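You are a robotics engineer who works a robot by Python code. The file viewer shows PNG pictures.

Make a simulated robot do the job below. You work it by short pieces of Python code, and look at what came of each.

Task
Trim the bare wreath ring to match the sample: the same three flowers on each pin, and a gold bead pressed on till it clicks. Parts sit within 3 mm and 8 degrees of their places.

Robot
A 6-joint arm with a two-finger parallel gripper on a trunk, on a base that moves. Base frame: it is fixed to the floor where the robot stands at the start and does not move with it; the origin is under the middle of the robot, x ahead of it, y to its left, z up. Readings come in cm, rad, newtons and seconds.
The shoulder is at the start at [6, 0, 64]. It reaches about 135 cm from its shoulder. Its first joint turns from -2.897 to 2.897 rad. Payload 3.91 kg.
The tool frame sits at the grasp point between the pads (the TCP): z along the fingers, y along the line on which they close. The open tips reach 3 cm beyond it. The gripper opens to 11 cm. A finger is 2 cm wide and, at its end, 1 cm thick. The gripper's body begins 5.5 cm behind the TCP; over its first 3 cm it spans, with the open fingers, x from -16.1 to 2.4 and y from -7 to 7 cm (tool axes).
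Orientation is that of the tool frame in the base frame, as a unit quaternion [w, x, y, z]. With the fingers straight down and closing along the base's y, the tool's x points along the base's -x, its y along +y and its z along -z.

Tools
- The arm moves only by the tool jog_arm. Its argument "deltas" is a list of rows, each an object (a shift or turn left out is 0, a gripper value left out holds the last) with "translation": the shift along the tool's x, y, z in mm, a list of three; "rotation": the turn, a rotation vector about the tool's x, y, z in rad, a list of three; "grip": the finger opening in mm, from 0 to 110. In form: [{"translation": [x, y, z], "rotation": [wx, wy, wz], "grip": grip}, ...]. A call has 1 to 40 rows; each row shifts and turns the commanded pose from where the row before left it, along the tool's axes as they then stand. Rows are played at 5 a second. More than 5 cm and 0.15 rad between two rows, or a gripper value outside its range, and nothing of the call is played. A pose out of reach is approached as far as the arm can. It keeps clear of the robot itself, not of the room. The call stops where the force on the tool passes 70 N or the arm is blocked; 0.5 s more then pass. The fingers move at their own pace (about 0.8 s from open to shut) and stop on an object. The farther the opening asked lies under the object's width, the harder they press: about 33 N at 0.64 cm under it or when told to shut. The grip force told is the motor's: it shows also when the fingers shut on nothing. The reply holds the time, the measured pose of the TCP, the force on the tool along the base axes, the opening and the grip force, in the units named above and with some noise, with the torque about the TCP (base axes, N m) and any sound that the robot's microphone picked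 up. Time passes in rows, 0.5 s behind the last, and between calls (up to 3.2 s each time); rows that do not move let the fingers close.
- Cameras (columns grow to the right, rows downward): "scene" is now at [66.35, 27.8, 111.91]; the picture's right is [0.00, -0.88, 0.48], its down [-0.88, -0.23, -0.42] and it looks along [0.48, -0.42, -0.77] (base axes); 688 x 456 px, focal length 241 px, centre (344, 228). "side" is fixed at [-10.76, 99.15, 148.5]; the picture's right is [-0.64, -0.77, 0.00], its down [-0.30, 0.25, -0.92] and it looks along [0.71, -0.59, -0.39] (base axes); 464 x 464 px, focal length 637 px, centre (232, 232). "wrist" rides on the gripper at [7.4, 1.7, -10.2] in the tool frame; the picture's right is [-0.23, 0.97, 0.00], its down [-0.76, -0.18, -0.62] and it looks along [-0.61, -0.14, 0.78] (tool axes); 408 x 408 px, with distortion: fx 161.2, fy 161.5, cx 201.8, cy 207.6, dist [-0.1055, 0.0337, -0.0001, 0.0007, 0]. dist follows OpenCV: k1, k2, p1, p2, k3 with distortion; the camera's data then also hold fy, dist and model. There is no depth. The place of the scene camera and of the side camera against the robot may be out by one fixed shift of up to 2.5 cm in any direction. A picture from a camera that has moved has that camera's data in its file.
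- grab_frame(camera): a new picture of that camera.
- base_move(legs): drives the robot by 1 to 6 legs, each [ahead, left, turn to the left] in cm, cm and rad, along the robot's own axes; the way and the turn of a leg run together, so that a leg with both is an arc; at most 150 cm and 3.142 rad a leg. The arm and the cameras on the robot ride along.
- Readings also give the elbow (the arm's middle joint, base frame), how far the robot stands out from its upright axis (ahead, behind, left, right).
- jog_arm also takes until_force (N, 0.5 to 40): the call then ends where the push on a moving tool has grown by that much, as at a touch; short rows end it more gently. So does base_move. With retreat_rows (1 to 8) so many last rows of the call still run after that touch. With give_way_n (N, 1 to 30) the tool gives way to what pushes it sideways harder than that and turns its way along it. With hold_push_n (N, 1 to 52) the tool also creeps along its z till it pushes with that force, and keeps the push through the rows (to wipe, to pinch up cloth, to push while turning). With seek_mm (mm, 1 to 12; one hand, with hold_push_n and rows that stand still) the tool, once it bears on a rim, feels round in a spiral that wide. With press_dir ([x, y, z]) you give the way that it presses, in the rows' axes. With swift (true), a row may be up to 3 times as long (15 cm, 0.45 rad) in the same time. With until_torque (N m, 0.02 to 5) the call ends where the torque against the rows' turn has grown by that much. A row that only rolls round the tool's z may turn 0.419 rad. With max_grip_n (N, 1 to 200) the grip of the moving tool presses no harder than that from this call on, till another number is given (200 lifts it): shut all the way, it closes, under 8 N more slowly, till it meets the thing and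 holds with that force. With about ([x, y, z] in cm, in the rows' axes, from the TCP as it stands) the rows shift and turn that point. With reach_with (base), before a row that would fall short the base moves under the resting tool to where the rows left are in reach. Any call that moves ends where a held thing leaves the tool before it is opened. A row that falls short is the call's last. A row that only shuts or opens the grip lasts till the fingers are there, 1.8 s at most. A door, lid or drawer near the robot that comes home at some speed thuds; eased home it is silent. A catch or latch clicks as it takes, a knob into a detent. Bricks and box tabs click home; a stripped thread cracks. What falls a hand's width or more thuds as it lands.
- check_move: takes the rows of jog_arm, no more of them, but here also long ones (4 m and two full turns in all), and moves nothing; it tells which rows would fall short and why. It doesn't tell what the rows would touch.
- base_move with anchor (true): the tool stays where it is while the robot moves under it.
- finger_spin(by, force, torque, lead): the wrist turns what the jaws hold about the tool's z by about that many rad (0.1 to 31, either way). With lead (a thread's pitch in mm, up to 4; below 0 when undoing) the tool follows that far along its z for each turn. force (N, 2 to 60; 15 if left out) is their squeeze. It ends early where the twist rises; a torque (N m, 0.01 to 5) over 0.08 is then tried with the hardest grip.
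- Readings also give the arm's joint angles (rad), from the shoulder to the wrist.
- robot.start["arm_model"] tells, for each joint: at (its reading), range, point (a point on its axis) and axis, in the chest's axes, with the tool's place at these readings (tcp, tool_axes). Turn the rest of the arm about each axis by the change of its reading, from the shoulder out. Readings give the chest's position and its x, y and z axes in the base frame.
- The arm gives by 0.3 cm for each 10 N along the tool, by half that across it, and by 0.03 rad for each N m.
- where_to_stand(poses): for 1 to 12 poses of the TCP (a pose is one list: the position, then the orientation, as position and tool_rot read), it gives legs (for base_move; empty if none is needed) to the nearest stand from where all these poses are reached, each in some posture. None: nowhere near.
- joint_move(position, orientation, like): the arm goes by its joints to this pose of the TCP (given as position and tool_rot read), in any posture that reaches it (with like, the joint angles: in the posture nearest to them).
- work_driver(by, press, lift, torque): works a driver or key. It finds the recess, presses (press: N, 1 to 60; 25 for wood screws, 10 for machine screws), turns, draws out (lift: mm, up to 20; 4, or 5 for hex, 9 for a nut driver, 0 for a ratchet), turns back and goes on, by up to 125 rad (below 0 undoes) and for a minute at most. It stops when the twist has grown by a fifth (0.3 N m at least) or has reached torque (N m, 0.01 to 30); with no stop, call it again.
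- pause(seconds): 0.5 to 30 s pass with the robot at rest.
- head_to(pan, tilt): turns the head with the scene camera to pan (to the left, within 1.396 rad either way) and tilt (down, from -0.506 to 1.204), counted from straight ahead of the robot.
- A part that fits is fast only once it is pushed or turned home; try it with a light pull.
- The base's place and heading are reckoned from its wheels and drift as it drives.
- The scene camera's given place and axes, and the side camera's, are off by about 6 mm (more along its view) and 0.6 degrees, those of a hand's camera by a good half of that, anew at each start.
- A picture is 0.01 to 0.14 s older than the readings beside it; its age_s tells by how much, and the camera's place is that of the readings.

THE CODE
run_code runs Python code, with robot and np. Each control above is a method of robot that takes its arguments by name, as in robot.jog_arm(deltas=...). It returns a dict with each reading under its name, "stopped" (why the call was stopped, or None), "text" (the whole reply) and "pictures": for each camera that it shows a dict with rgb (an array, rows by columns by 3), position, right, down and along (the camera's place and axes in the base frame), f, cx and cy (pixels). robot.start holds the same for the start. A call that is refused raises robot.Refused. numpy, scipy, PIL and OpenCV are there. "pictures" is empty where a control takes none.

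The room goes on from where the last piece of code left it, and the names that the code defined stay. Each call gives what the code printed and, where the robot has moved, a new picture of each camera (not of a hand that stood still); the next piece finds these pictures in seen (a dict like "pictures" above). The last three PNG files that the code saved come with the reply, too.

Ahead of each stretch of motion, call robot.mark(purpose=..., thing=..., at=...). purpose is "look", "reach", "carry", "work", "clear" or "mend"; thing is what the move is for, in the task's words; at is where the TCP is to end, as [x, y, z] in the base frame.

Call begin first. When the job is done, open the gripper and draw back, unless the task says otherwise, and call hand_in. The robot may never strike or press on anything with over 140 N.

Request:
begin()

```text
The code runs in /workdir/runs/start0.
time: 0.0
position: [49.78, 32.39, 107.21]
tool_rot: [-0.001, 0.0, 1.0, 0.0]
contact_force: [-0.5, -1.1, -0.3]
ft_torque: [0.03, -0.02, -0.02]
grip_width: 11.01
grasp_force: 0.1
joint angles: [-0.637, -0.087, 0.0, 1.662, 0.0, 1.566, 0.637]
elbow: [6.02, -0.48, 123.75]
robot x, y, heading: [-0.17, 0.14, -0.002]
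stands out: [66.2, 30.5, 39.3, 30.5]
chest position: [6.02, 0.11, 64.0]
chest axes: [[1.0, 0.0, -0.0023], [0.0, 1.0, -0.001], [0.0023, 0.001, 1.0]]
head pan, tilt: [-0.503, -0.499]
at 0 s; pictures: scene, wrist, side
```

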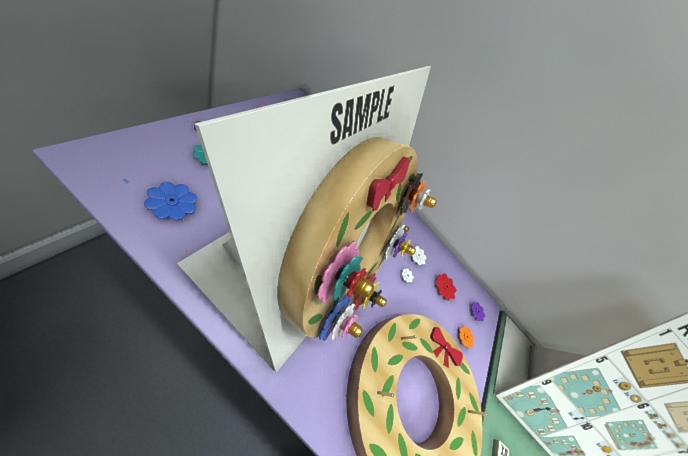

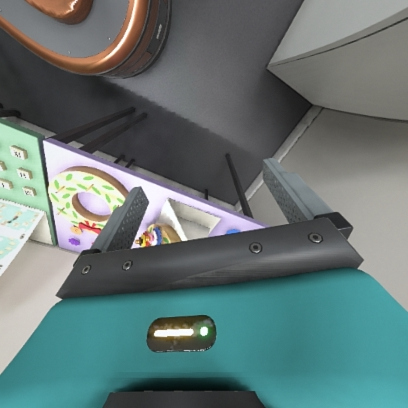

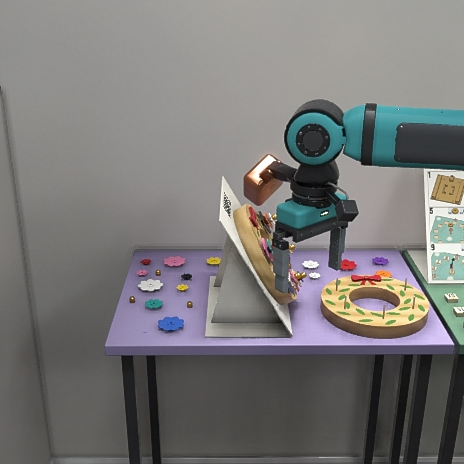

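```python
import numpy as np, cv2, json
from PIL import Image
s=robot.start
for k,v in s.items():
    if k=='pictures':
        for c,p in v.items():
            print(c,{kk:(vv if kk!='rgb' else vv.shape) for kk,vv in p.items()})
    else: print(k,v)
def save(img,name,sc=1,crop=None):
    im=Image.fromarray(img)
    if crop: im=im.crop(crop)
    if sc!=1: im=im.resize((int(im.width*sc),int(im.height*sc)),Image.BICUBIC)
    im.save(name)
save(s['pictures']['scene']['rgb'],'a.png',2.2)
save(s['pictures']['side']['rgb'],'b.png',4,(100,160,464,370))
print([m for m in dir(robot) if not m.startswith('_')])
```

```text
stopped None
text time: 0.0
position: [49.78, 32.39, 107.21]
tool_rot: [-0.001, 0.0, 1.0, 0.0]
contact_force: [-0.5, -1.1, -0.3]
ft_torque: [0.03, -0.02, -0.02]
grip_width: 11.01
grasp_force: 0.1
joint angles: [-0.637, -0.087, 0.0, 1.662, 0.0, 1.566, 0.637]
elbow: [6.02, -0.48, 123.75]
robot x, y, heading: [-0.17, 0.14, -0.002]
stands out: [66.2, 30.5, 39.3, 30.5]
chest position: [6.02, 0.11, 64.0]
chest axes: [[1.0, 0.0, -0.0023], [0.0, 1.0, -0.001], [0.0023, 0.001, 1.0]]
head pan, tilt: [-0.503, -0.499]
time 0.0
position [49.78, 32.39, 107.21]
tool_rot [-0.001, 0.0, 1.0, 0.0]
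contact_force [-0.5, -1.1, -0.3]
ft_torque [0.03, -0.02, -0.02]
grip_width 11.01
grasp_force 0.1
joint angles [-0.637, -0.087, 0.0, 1.662, 0.0, 1.566, 0.637]
elbow [6.02, -0.48, 123.75]
robot x, y, heading [-0.17, 0.14, -0.002]
stands out [66.2, 30.5, 39.3, 30.5]
chest position [6.02, 0.11, 64.0]
chest axes [[1.0, 0.0, -0.0023], [0.0, 1.0, -0.001], [0.0023, 0.001, 1.0]]
head pan, tilt [-0.503, -0.499]
scene {'position': array([ 66.35,  27.8 , 111.91]), 'right': array([ 4.000e-04, -8.758e-01,  4.827e-01]), 'down': array([-0.878 , -0.2314, -0.4191]), 'along': array([ 0.4787, -0.4237, -0.769 ]), 'f': 240.6, 'cx': 344.0, 'cy': 228.0, 'age_s': 0.097, 'rgb': (456, 688, 3)}
wrist {'position': array([ 42.43,  33.93, 117.43]), 'right': array([ 2.289e-01,  9.734e-01, -3.000e-04]), 'down': array([ 0.7614, -0.1789,  0.6231]), 'along': array([ 0.6065, -0.1429, -0.7822]), 'f': 161.2, 'cx': 201.8, 'cy': 207.6, 'fy': 161.5, 'dist': array([-1.055e-01,  3.370e-02, -1.000e-04,  7.000e-04,  0.000e+00]), 'model': 'radial', 'age_s': 0.092, 'rgb': (408, 408, 3)}
side {'position': array([-10.76,  99.15, 148.5 ]), 'right': array([-0.6389, -0.7693,  0.    ]), 'down': array([-0.3008,  0.2499, -0.9204]), 'along': array([ 0.708 , -0.588 , -0.3911]), 'f': 637.4, 'cx': 232.0, 'cy': 232.0, 'age_s': 0.092, 'rgb': (464, 464, 3)}
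arm_model {'at': [-0.63652, -0.08692, 0.0, 1.66173, -0.00087, 1.56556, 0.6367], 'range': [[-2.86234, 2.86234], [-1.46608, 2.05949], [0.0, 0.0], [0.03491, 2.56563], [-2.86234, 2.86234], [-2.00713, 2.00713], [-3.00197, 3.00197]], 'point': [[-0.11, -0.05, -14.93], [-0.15, -0.06, 0.07], [-1.43, -1.0, 17.78], [-0.72, -0.44, 59.52], [13.37, 9.97, 64.12], [43.29, 32.09, 64.06], [43.32, 32.1, 57.06]], 'axis': [[0.0023, 0.001, -1.0], [-0.5944, 0.8042, -0.0006], [0.0, 0.0, 0.0], [-0.5944, 0.8042, -0.0006], [0.8042, 0.5944, -0.0016], [-0.5944, 0.8041, -0.0014], [0.0037, 0.001, -1.0]], 'slides': [False, False, False, False, False, False, False], 'tcp': [43.37, 32.11, 43.56], 'tool_axes': [[-1.0, 0.0001, -0.0037], [0.0001, 1.0, 0.001], [0.0037, 0.001, -1.0]]}
['Refused', 'start']
at 0 s; pictures: a.png, b.png
```

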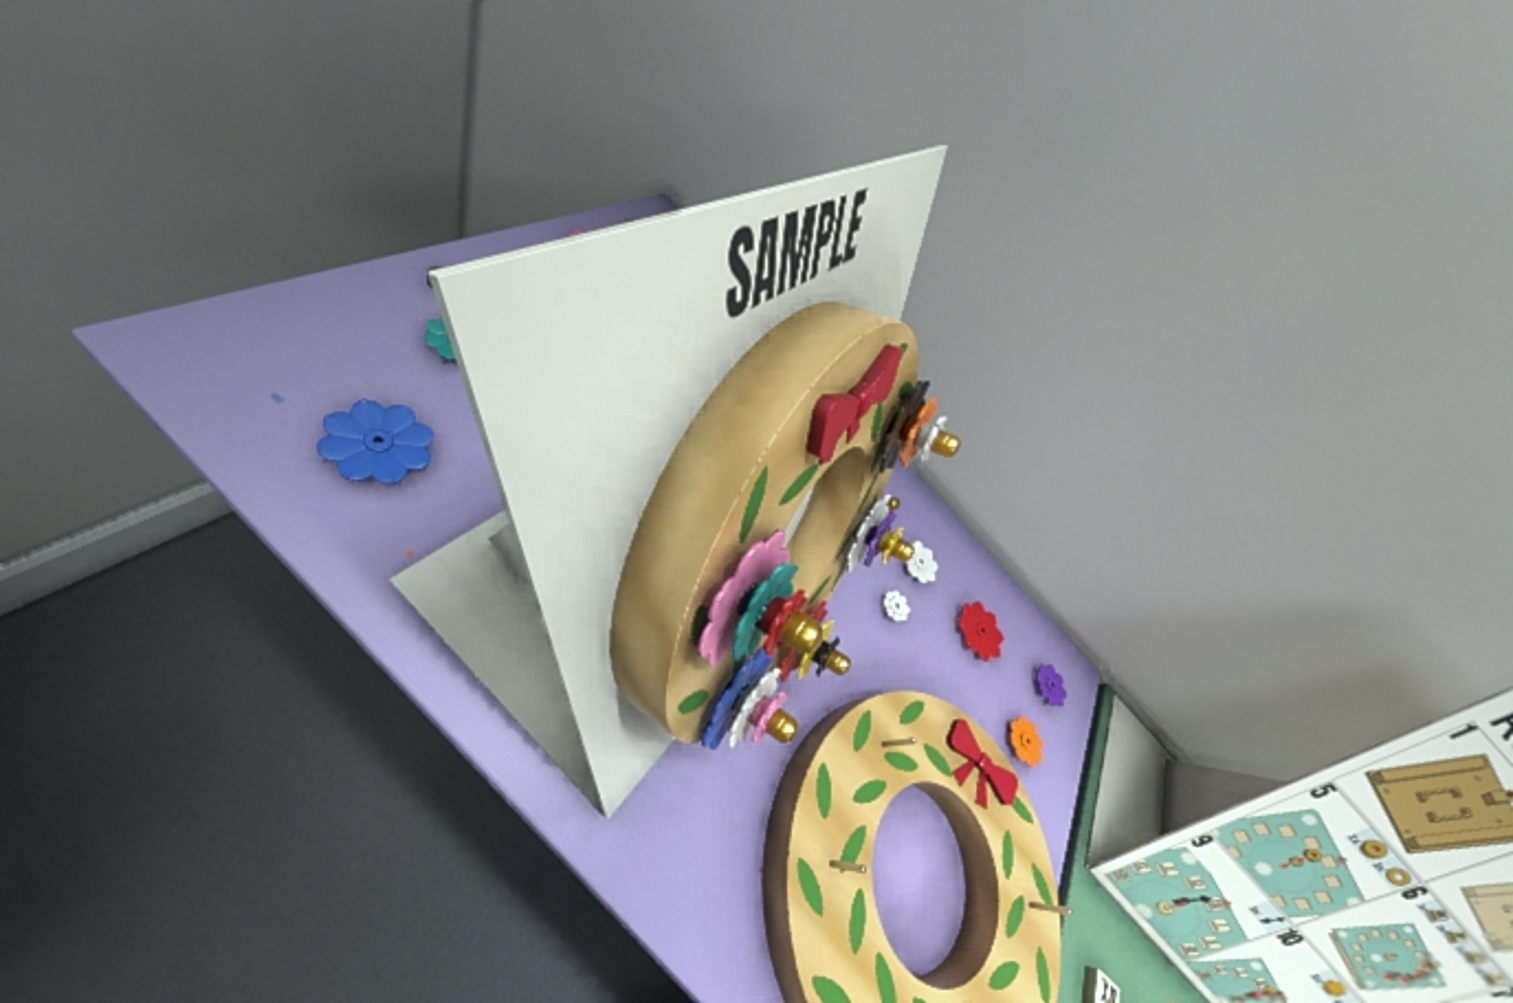

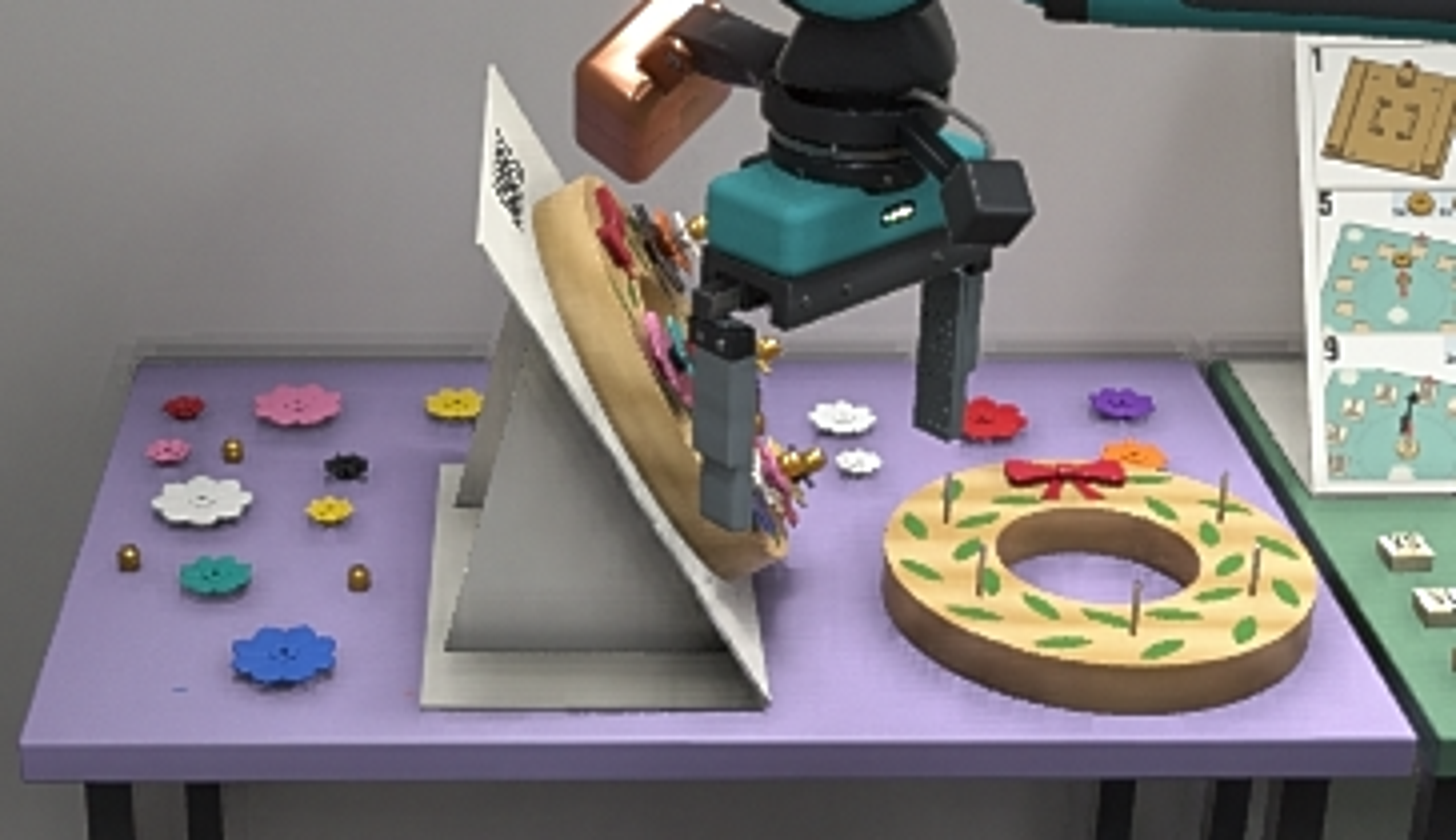

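```python
from scipy.spatial.transform import Rotation as Rot
np.set_printoptions(precision=3,suppress=True,linewidth=160)
def Kd(p):
    K=np.array([[p['f'],0,p['cx']],[0,p.get('fy',p['f']),p['cy']],[0,0,1.]])
    d=np.array(p.get('dist',np.zeros(5)),float)
    return K,d
def Rc(p): return np.array([p['right'],p['down'],p['along']],float).T
def ray(p,uv):
    K,d=Kd(p)
    x=cv2.undistortPointsIter(np.array([[uv]],float),K,d,None,None,(cv2.TERM_CRITERIA_COUNT|cv2.TERM_CRITERIA_EPS,50,1e-9))[0,0]
    v=Rc(p)@np.array([x[0],x[1],1.]); return np.array(p['position'],float),v/np.linalg.norm(v)
def proj(p,X):
    K,d=Kd(p); X=np.atleast_2d(np.array(X,float))
    Y=(X-p['position'])@Rc(p)
    return cv2.projectPoints(Y,np.zeros(3),np.zeros(3),K,d)[0][:,0,:]
def tri(obs):
    A=np.zeros((3,3));b=np.zeros(3);rs=[]
    for p,uv in obs:
        o,v=ray(p,uv);M=np.eye(3)-np.outer(v,v);A+=M;b+=M@o;rs.append((o,M))
    X=np.linalg.solve(A,b)
    return X,[round(float(np.linalg.norm(M@(X-o))),2) for o,M in rs]
def onz(p,uv,z):
    o,v=ray(p,uv);return o+v*(z-o[2])/v[2]
P0=s['pictures']
sc=lambda x,y:(x/2.2-0.27,y/2.2-0.27)
sd=lambda x,y:(100+x/4-0.37,160+y/4-0.37)
pts={'blue':((378,439),(284,652)),'table FL':((74,330),(22,742)),'stand FL':((391,579),(421,707)),'stand FR':((608,817),(770,706)),
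'board top near':((436,273),(479,240)),'board top far':((946,147),(492,65)),'white m':((921,562),(842,416)),'white s':((896,606),(858,461)),'purple':((1050,684),(1121,402)),'orange':((1025,741),(1134,454)),
'red':((981,630),(992,418)),'table BR':((1103,672),(1200,362)),'pin1 top':((914,741),(948,472)),'pin2 top':((865,869),(981,544)),'pin5 top':((1070,911),(1224,472)),'pin1 base':((884,744),(947,521))}
for k,(a,b) in pts.items(): print(k,*tri([(P0['scene'],sc(*a)),(P0['side'],sd(*b))]))
save(P0['wrist']['rgb'],'a.png',5,(0,100,280,290))
```

```text
blue [85.053 35.398 78.991] [0.7, 0.7]
table FL [87.703 49.488 77.936] [0.66, 0.66]
stand FL [76.964 32.541 78.598] [0.71, 0.71]
stand FR [65.467 19.43  79.374] [0.58, 0.58]
board top near [ 75.358  30.113 103.572] [0.67, 0.67]
board top far [102.093   8.347 101.401] [0.06, 0.06]
white m [83.657 -4.312 81.56 ] [0.5, 0.5]
white s [79.481 -1.321 81.082] [0.47, 0.47]
purple [ 74.83  -19.254  80.974] [0.12, 0.12]
orange [ 69.958 -14.279  80.855] [0.09, 0.09]
red [ 78.908 -12.052  80.549] [0.09, 0.09]
table BR [ 77.118 -30.465  79.655] [0.19, 0.19]
pin1 top [69.085  3.153 85.897] [0.36, 0.36]
pin2 top [62.974  7.4   85.573] [0.4, 0.4]
pin5 top [59.903 -8.47  85.579] [0.14, 0.14]
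pin1 base [69.155  2.795 82.762] [0.39, 0.39]
at 0 s; pictures: a.png
```

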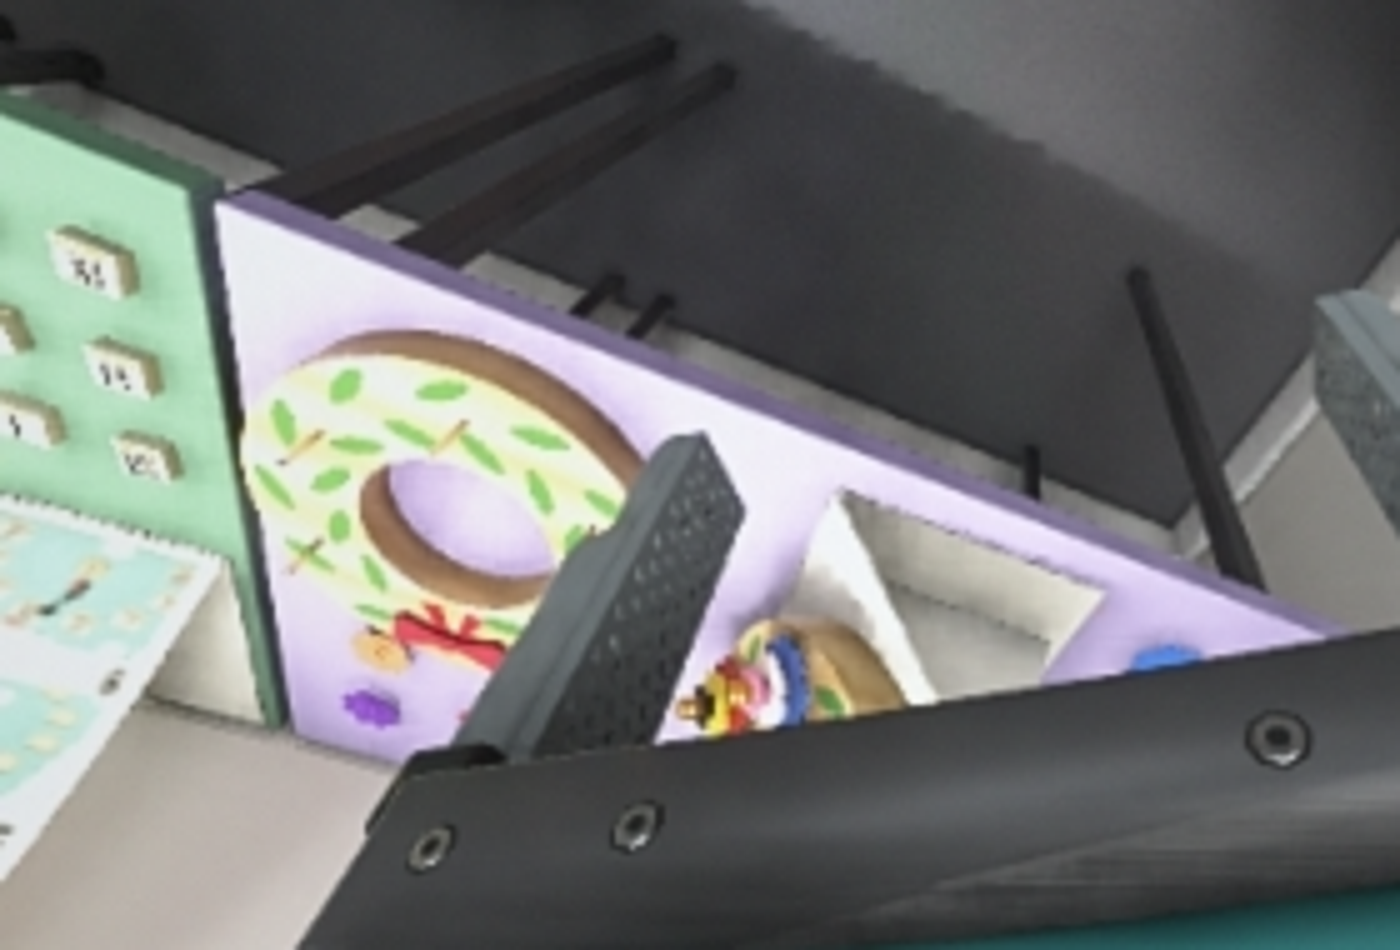

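```python
U=np.array([-0.6389,-0.7693,0]);V=np.array([0.7693,-0.6389,0]);Z=np.array([0,0,1.])
T=np.array([U,V,Z])
uvz=lambda X:np.array(X)@T.T
xyz=lambda q:np.array(q)@T
w=P0['wrist']
for k,uv in {'obst corner':(268,67),'obst2':(315,105),'obst3':(304,0),'obst4':(408,120),'base':(125,78),'base2':(168,10),'base3':(150,60),'leg FL':(227,154),'legFR':(146,115),'leg green':(133,109),'room corner':(235,205)}.items():
    print(k,uvz(onz(w,uv,0)))
d=P0['side']
for k,uv in {'FL':(22,742),'FR':(1414,742),'BL':(138,362),'BR':(1200,362),'redS':(184,408),'pinkL':(298,405),'yelM':(456,404),'pinkS':(168,452),'bead1':(232,452),'blackS':(346,468),'whiteL':(202,502),'yelS':(330,511),'bead2':(128,560),'tealM':(215,576),'bead3':(358,580),'blueL':(284,655),'standFL':(421,707),'standFR':(770,706),'standBL':(440,465),'whiteM':(842,418),'whiteS':(858,463),'redL':(992,420),'purple':(1121,404),'orange':(1134,456)}.items():
    print(k,uvz(onz(d,sd(*uv),80)))
print(uvz(s['position']))
save(w['rgb'],'a.png',3)
```

```text
obst corner [-82.901 -14.563   0.   ]
obst2 [-122.705  -14.131    0.   ]
obst3 [-82.14  -39.385   0.   ]
obst4 [-186.592  -36.118    0.   ]
base [-10.109  27.091   0.   ]
base2 [-24.651  -8.799   0.   ]
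base3 [-21.366  12.748   0.   ]
leg FL [-88.96   40.765  -0.   ]
legFR [-27.191  41.405   0.   ]
leg green [-18.385  41.496   0.   ]
room corner [-120.944   78.306    0.   ]
FL [-93.993  33.502  80.   ]
FR [-26.541  33.502  80.   ]
BL [-94.607  77.631  80.   ]
BR [-26.228  77.631  80.   ]
redS [-90.794  70.804  80.   ]
pinkL [-83.771  71.234  80.   ]
yelM [-73.966  71.377  80.   ]
pinkS [-90.994  64.747  80.   ]
bead1 [-87.171  64.747  80.   ]
blackS [-80.223  62.648  80.   ]
whiteL [-88.209  58.362  80.   ]
yelS [-80.779  57.265  80.   ]
bead2 [-91.471  51.547  80.   ]
tealM [-86.487  49.768  80.   ]
bead3 [-78.691  49.33   80.   ]
blueL [-82.011  41.562  80.   ]
standFL [-74.781  36.633  80.   ]
standFR [-57.467  36.724  80.   ]
standBL [-74.691  63.038  80.   ]
whiteM [-50.209  69.389  80.   ]
whiteS [-49.948  63.298  80.   ]
redL [-41.044  69.109  80.   ]
purple [-32.65   71.377  80.   ]
orange [-33.405  64.217  80.   ]
[-56.722  17.602 107.21 ]
at 0 s; pictures: a.png
```

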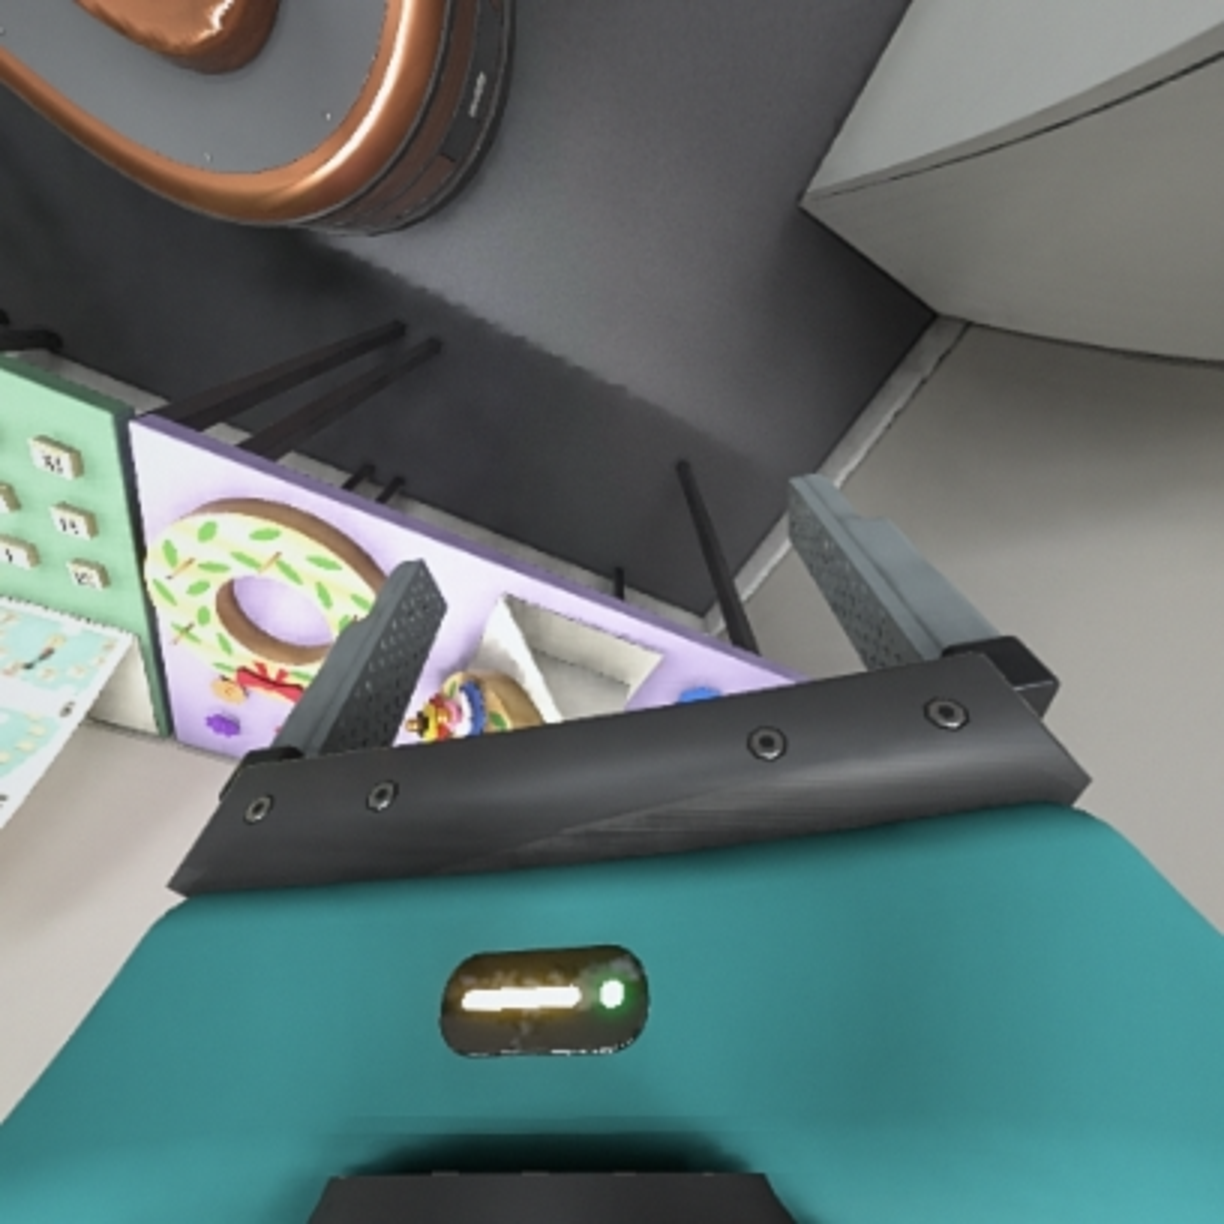

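```python
for i in range(4):
    r=robot.grab_frame(camera='wrist')
    if i==0: print(r.keys()); print(r['text'])
    p=r['pictures']['wrist']; print(r.get('time'),r.get('position'),r.get('tool_rot'),p['position'],np.array(p['right']).tolist(),np.array(p['along']).tolist())
def avg(cam,n=6):
    ps=[robot.grab_frame(camera=cam)['pictures'][cam] for _ in range(n)]
    p=dict(ps[-1]); p['rgb']=np.clip(np.mean([q['rgb'].astype(float) for q in ps],0)+.5,0,255).astype(np.uint8)
    for k in ('position','right','down','along'): p[k]=np.mean([q[k] for q in ps],0)
    return p
A0={c:avg(c) for c in ('scene','side','wrist')}
print(proj(A0['side'],[A0['scene']['position'],A0['wrist']['position'],s['position'],np.array(s['position'])+[0,5.5,-3],np.array(s['position'])+[0,-5.5,-3],np.array(s['position'])+[0,0,20.5]]))
save(A0['side']['rgb'],'a.png',6,(220,80,464,310))
save(A0['scene']['rgb'],'b.png',5,(260,120,500,400))
```

```text
dict_keys(['stopped', 'text', 'taken', 'pictures'])
taken
None None None [ 42.43  33.93 117.43] [0.2289, 0.9734, -0.0003] [0.6065, -0.1429, -0.7822]
None None None [ 42.43  33.93 117.43] [0.2289, 0.9734, -0.0003] [0.6065, -0.1429, -0.7822]
None None None [ 42.43  33.93 117.43] [0.2289, 0.9734, -0.0003] [0.6065, -0.1429, -0.7822]
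None None None [ 42.43  33.93 117.43] [0.2289, 0.9734, -0.0003] [0.6065, -0.1429, -0.7822]
[[264.336 189.753]
 [349.06  205.24 ]
 [314.245 252.17 ]
 [287.974 280.003]
 [336.982 259.913]
 [321.552 120.701]]
at 0 s; pictures: a.png, b.png
```

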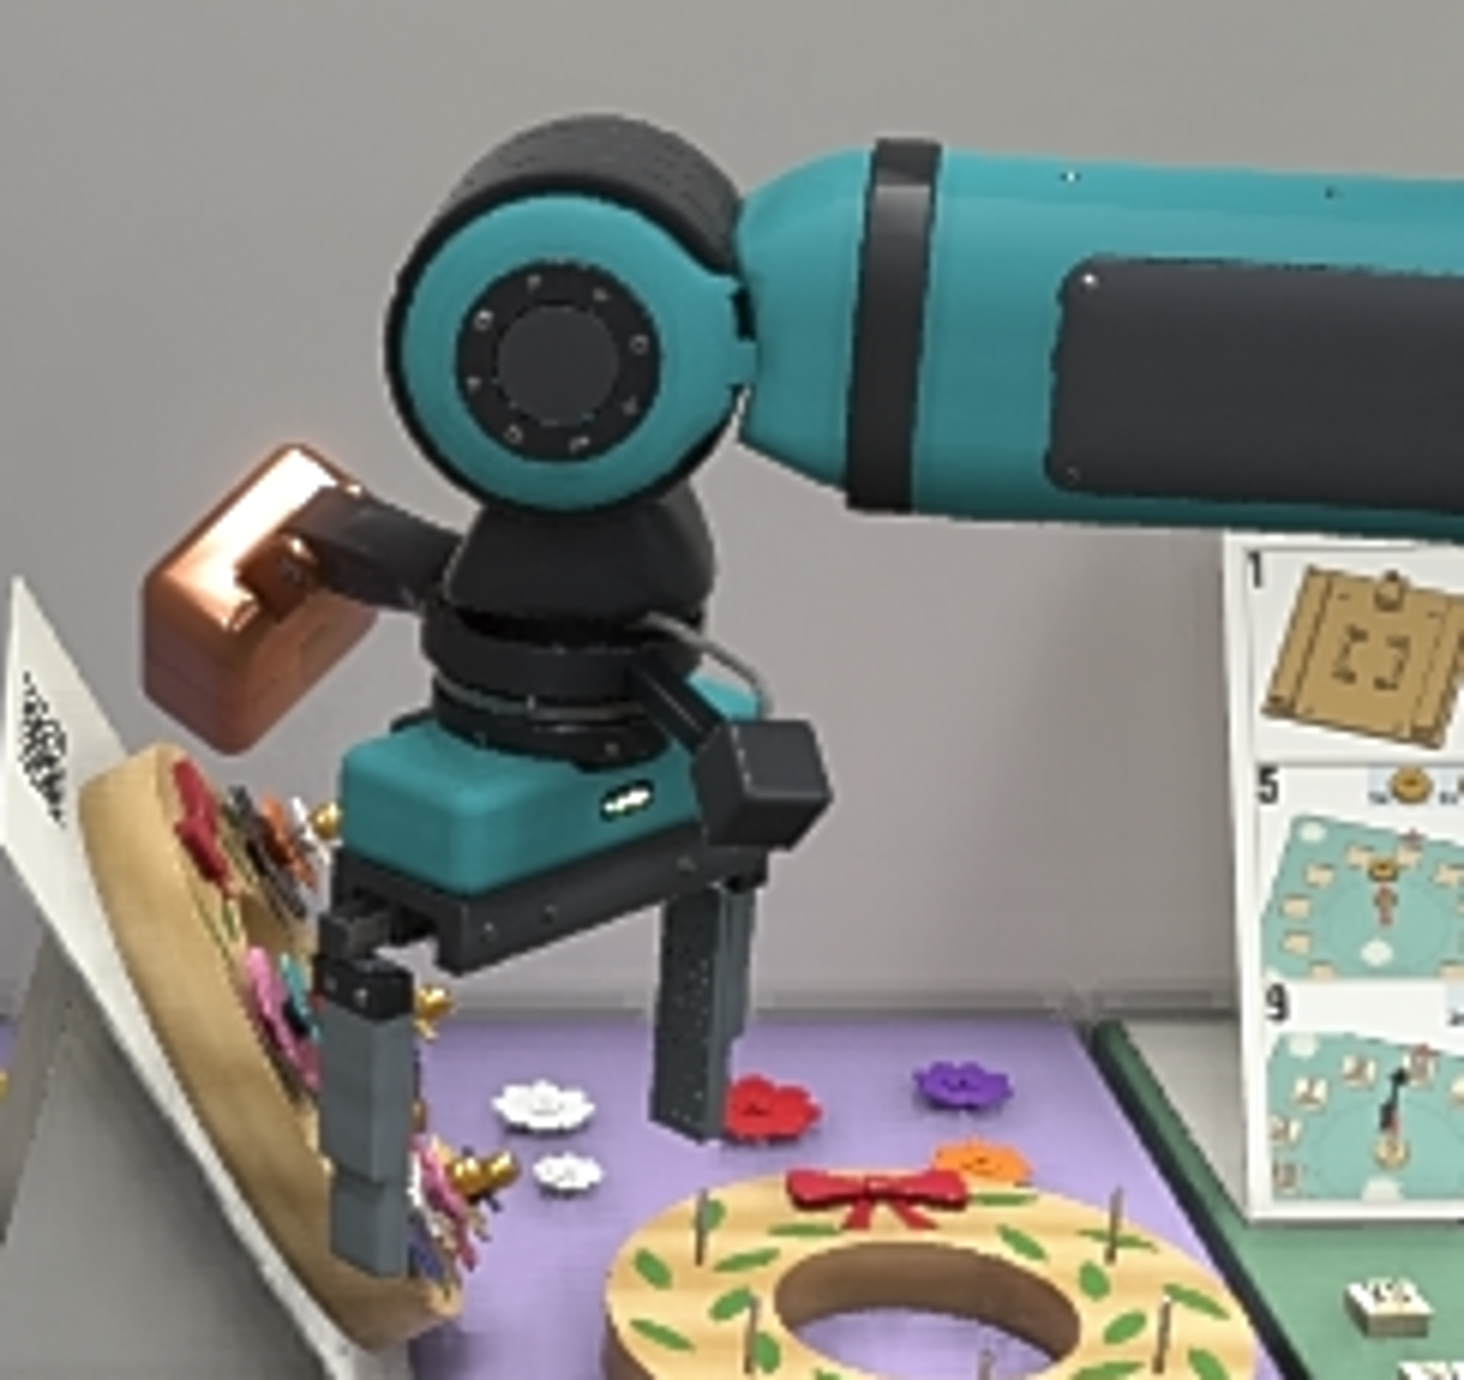

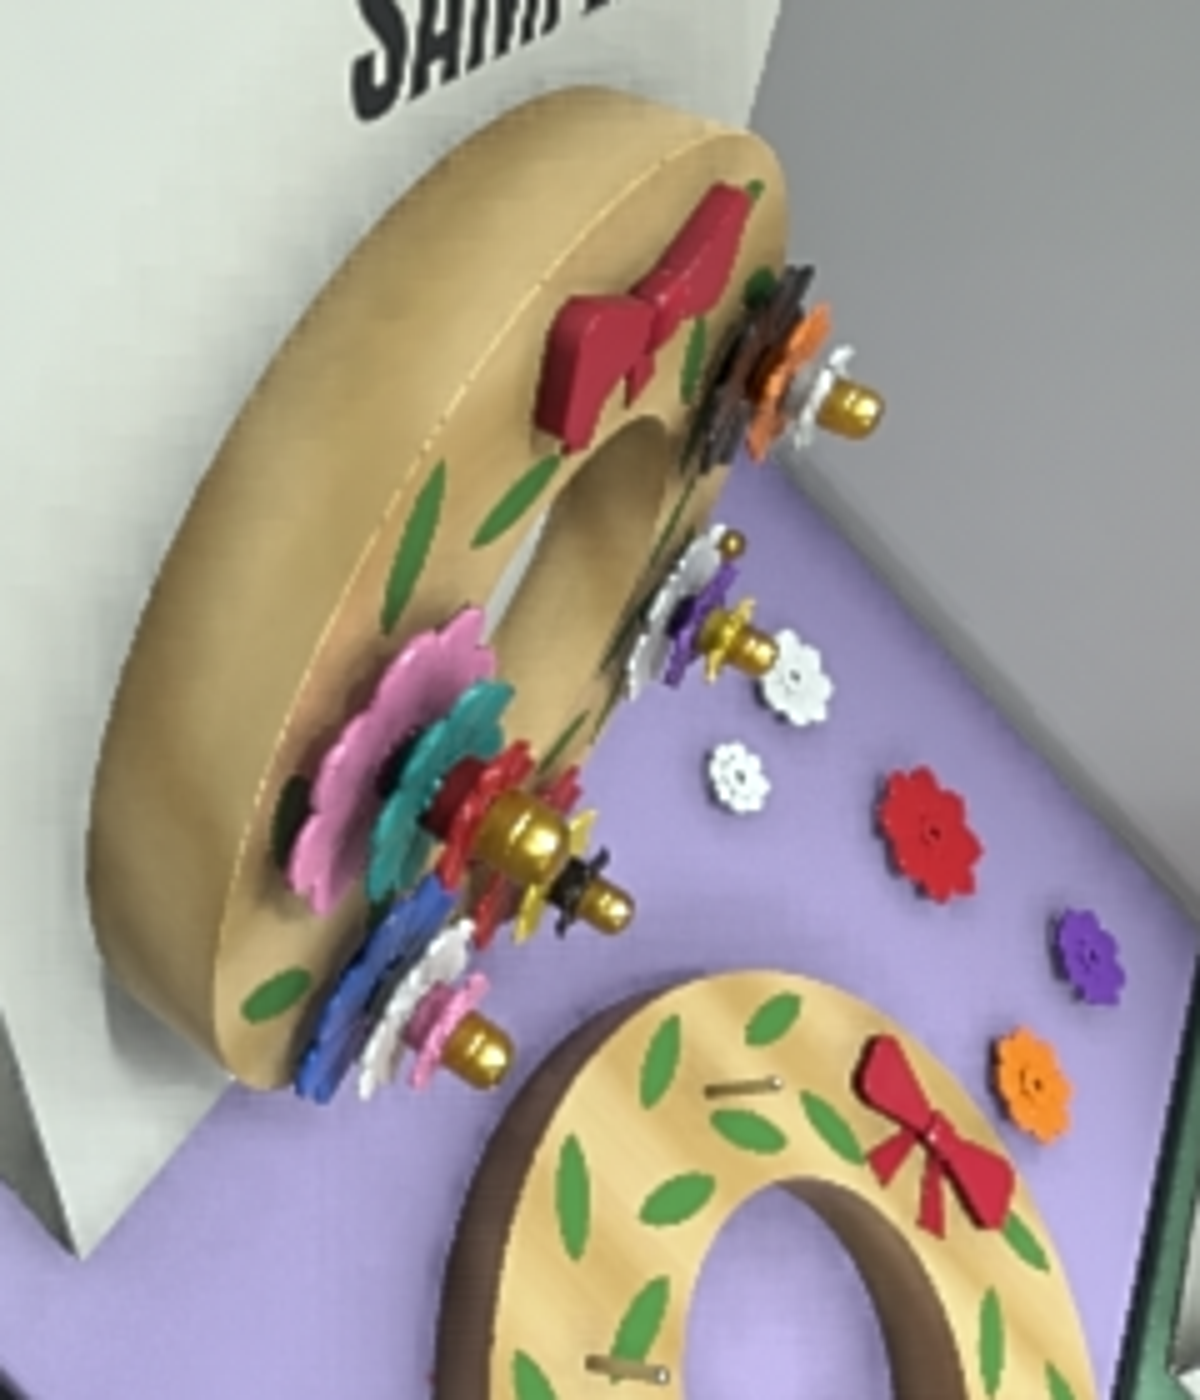

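```python
import pickle,time
from scipy.spatial.transform import Slerp
from scipy.ndimage import gaussian_filter1d
def q2R(q): return Rot.from_quat([q[1],q[2],q[3],q[0]])
def R2q(R): q=R.as_quat(); return [q[3],q[0],q[1],q[2]]
ST={'r':s}
LOG=[]
def cur(): r=ST['r']; return np.array(r['position'],float),q2R(r['tool_rot'])
def upd(r,tag='',show=True):
    ST['r']=r; LOG.append((tag,{k:v for k,v in r.items() if k!='pictures'}))
    if show:
        print(tag,'t',r['time'],'uvz',uvz(r['position']),'F',r['contact_force'],'w',r['grip_width'],'gf',r['grasp_force'],'stop',r['stopped'])
        std={'stopped','text','time','position','tool_rot','contact_force','ft_torque','grip_width','grasp_force','joint angles','elbow','robot x, y, heading','stands out','chest position','chest axes','head pan, tilt','pictures'}
        ex={k:v for k,v in r.items() if k not in std}
        if ex: print('   ',ex)
    return r
def rows_from(poses,grips=None,start=None):
    p,R=start or cur(); rows=[]
    for i,(p2,R2) in enumerate(poses):
        row={'translation':(R.inv().apply(np.array(p2)-p)*10).tolist(),'rotation':(R.inv()*R2).as_rotvec().tolist()}
        if grips is not None and grips[i] is not None: row['grip']=float(grips[i])
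        rows.append(row); p,R=np.array(p2),R2
    return rows
def line(p1,R1,vmax=4.0,wmax=0.13,start=None):
    p0,R0=start or cur(); rv=(R0.inv()*R1).as_rotvec()
    n=int(np.ceil(1.5*max(np.linalg.norm(p1-p0)/vmax,np.linalg.norm(rv)/wmax,1)))
    t=np.arange(1,n+1)/n; t=3*t**2-2*t**3
    return [(p0+(p1-p0)*a,R0*Rot.from_rotvec(rv*a)) for a in t]
VIEWS={}
def snap(name,cams=('scene','side','wrist'),n=4):
    VIEWS[name]={c:avg(c,n) for c in cams}; VIEWS[name]['r']={k:v for k,v in ST['r'].items() if k!='pictures'}
    return VIEWS[name]
VIEWS['v0']=dict(A0); VIEWS['v0']['r']={k:v for k,v in s.items() if k!='pictures'}
tgt=xyz([-28,35,113]); Rdown=q2R([0,0,1,0])
rows=rows_from(line(tgt,Rdown))
print(robot.check_move(deltas=rows)['text'])
robot.mark(purpose='look',thing='the sample and the bare wreath ring',at=tgt.tolist())
r=upd(robot.jog_arm(deltas=rows),'look1'); print(r['text'],tgt)
snap('v1a')
r=upd(robot.head_to(pan=0.33,tilt=-0.33),'head'); print(r['text'])
v=snap('v1')
save(v['scene']['rgb'],'a.png',2.2)
```

```text
every row is in reach
look1 t 3.8 uvz [-27.916  35.038 112.96 ] F [0.1, -0.4, 0.9] w 11.01 gf 0.0 stop None
    {"joints allow a turn about the tool's z of": [2.967, -2.967]}
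time: 3.8
position: [44.79, -0.91, 112.96]
tool_rot: [-0.001, 0.0, 1.0, 0.0]
contact_force: [0.1, -0.4, 0.9]
ft_torque: [-0.01, 0.0, 0.01]
grip_width: 11.01
grasp_force: 0.0
joint angles: [0.023, -0.332, 0.0, 1.768, -0.002, 1.707, -0.023]
elbow: [-8.75, 0.48, 121.63]
joints allow a turn about the tool's z of: [2.967, -2.967]
robot x, y, heading: [-0.17, 0.14, -0.002]
stands out: [61.1, 30.5, 30.5, 30.5]
chest position: [6.15, 0.1, 63.91]
chest axes: [[1.0, 0.0, -0.0013], [0.0, 1.0, 0.0], [0.0013, 0.0, 1.0]]
head pan, tilt: [-0.503, -0.499] [ 44.815  -0.821 113.   ]
head t 5.3 uvz [-27.93  35.04 112.95] F [0.4, -0.7, -0.7] w 11.01 gf 0.1 stop None
time: 5.3
position: [44.8, -0.9, 112.95]
tool_rot: [-0.001, 0.0, 1.0, 0.0]
contact_force: [0.4, -0.7, -0.7]
ft_torque: [0.0, -0.03, 0.01]
grip_width: 11.01
grasp_force: 0.1
joint angles: [0.023, -0.332, 0.0, 1.766, -0.002, 1.707, -0.023]
elbow: [-8.75, 0.48, 121.63]
robot x, y, heading: [-0.17, 0.14, -0.002]
stands out: [60.1, 30.5, 30.5, 30.5]
chest position: [6.16, 0.1, 63.91]
chest axes: [[1.0, 0.0, -0.0014], [0.0, 1.0, 0.0], [0.0014, 0.0, 1.0]]
head pan, tilt: [0.33, -0.332]
at 5 s; pictures: scene, wrist, side, a.png
```

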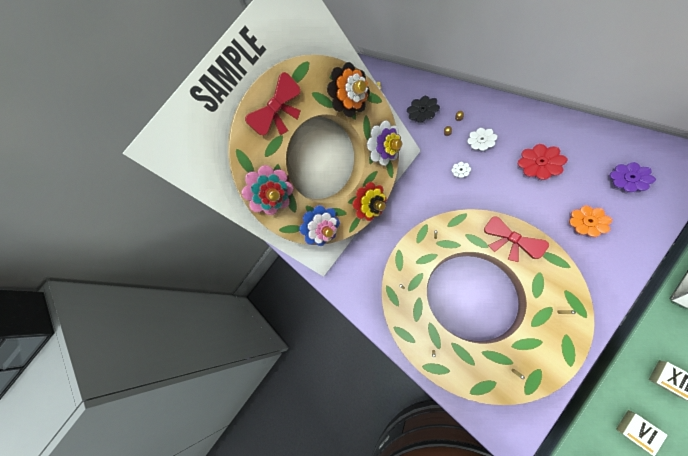

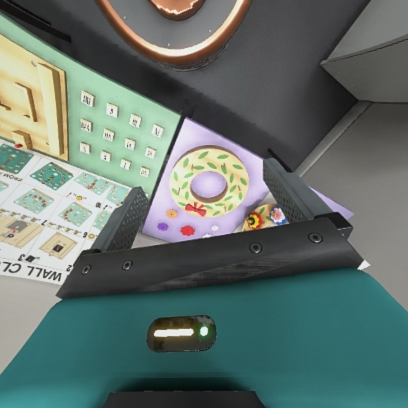

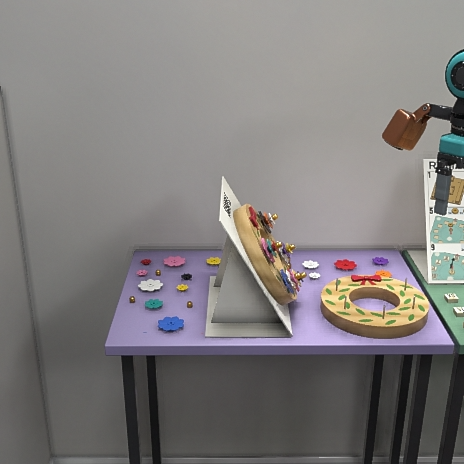

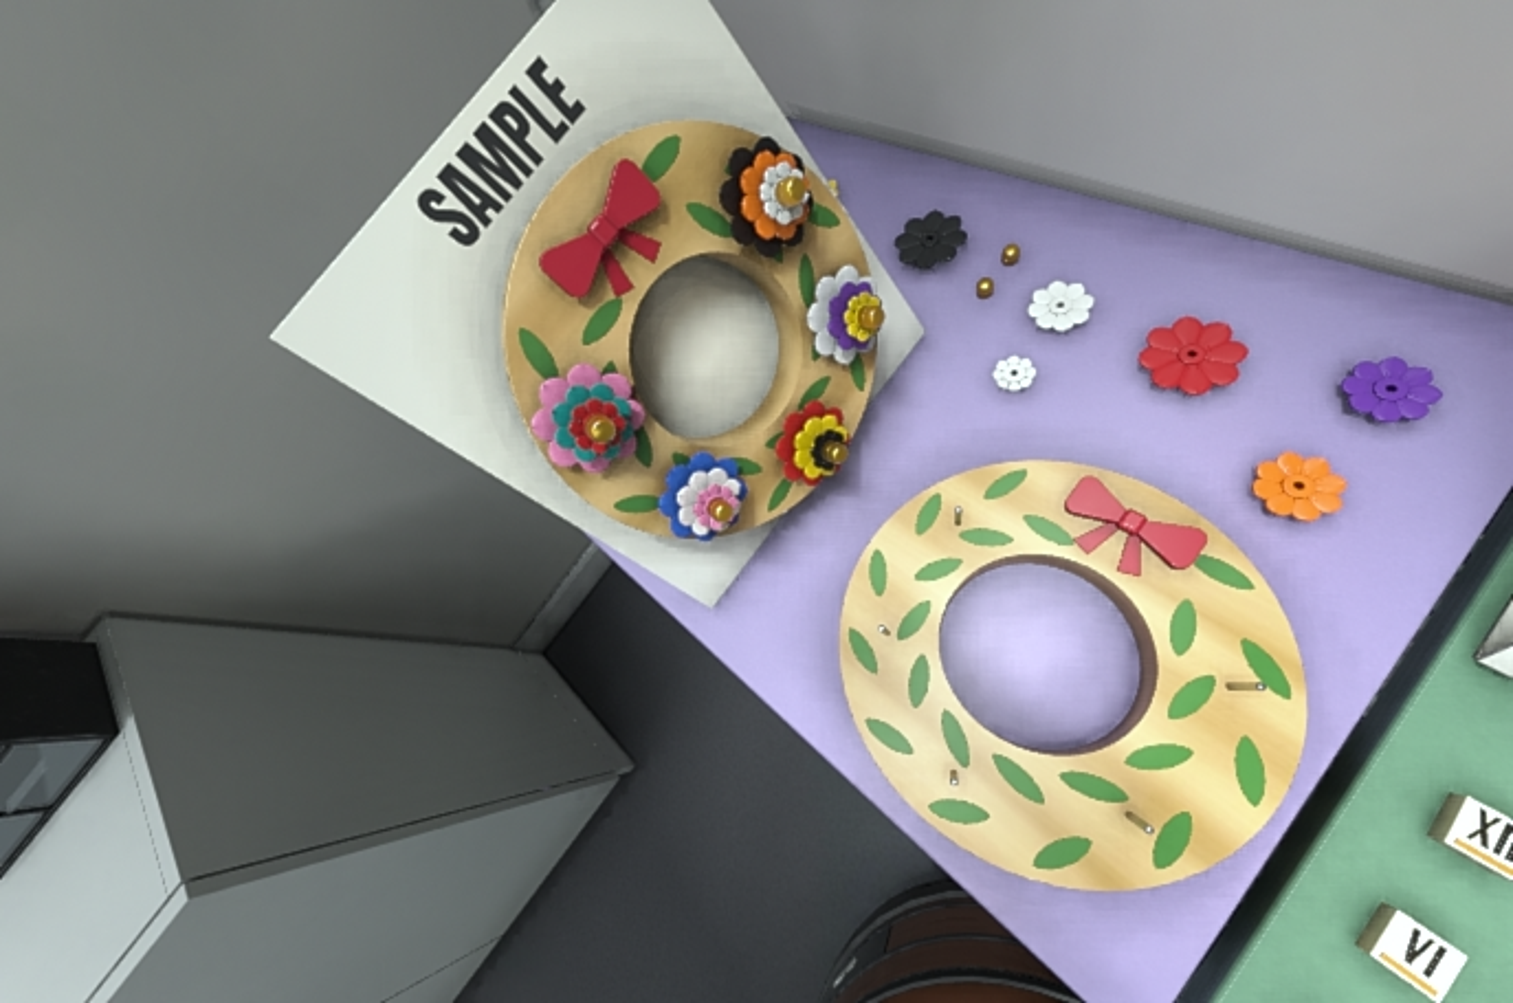

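```python
save(VIEWS['v1']['scene']['rgb'],'a.png',6.5,(220,45,420,255))
save(VIEWS['v1a']['scene']['rgb'],'b.png',2.2)
save(VIEWS['v1']['side']['rgb'],'c.png',4,(100,80,464,370))
for n in VIEWS:
    p,R=np.array(VIEWS[n]['r']['position']),q2R(VIEWS[n]['r']['tool_rot'])
    for c in ('scene','wrist'):
        print(n,c,R.inv().apply(VIEWS[n][c]['position']-p),R.inv().apply(VIEWS[n][c]['along']),R.inv().apply(VIEWS[n][c]['right']))
```

```text
v0 scene [-16.561  -4.59   -4.733] [-0.48  -0.424  0.768] [ 0.001 -0.876 -0.483]
v0 wrist [  7.37    1.54  -10.205] [-0.608 -0.143  0.781] [-0.229  0.973 -0.   ]
v1a scene [-16.501  -4.53   -4.713] [-0.48  -0.424  0.768] [ 0.    -0.876 -0.483]
v1a wrist [  7.45    1.61  -10.095] [-0.608 -0.142  0.781] [-0.228  0.974 -0.   ]
v1 scene [-14.814   3.44   -2.91 ] [-0.325  0.306  0.895] [-0.    -0.946  0.324]
v1 wrist [  7.44    1.6   -10.095] [-0.607 -0.142  0.782] [-0.228  0.974 -0.   ]
at 5 s; pictures: a.png, b.png, c.png
```

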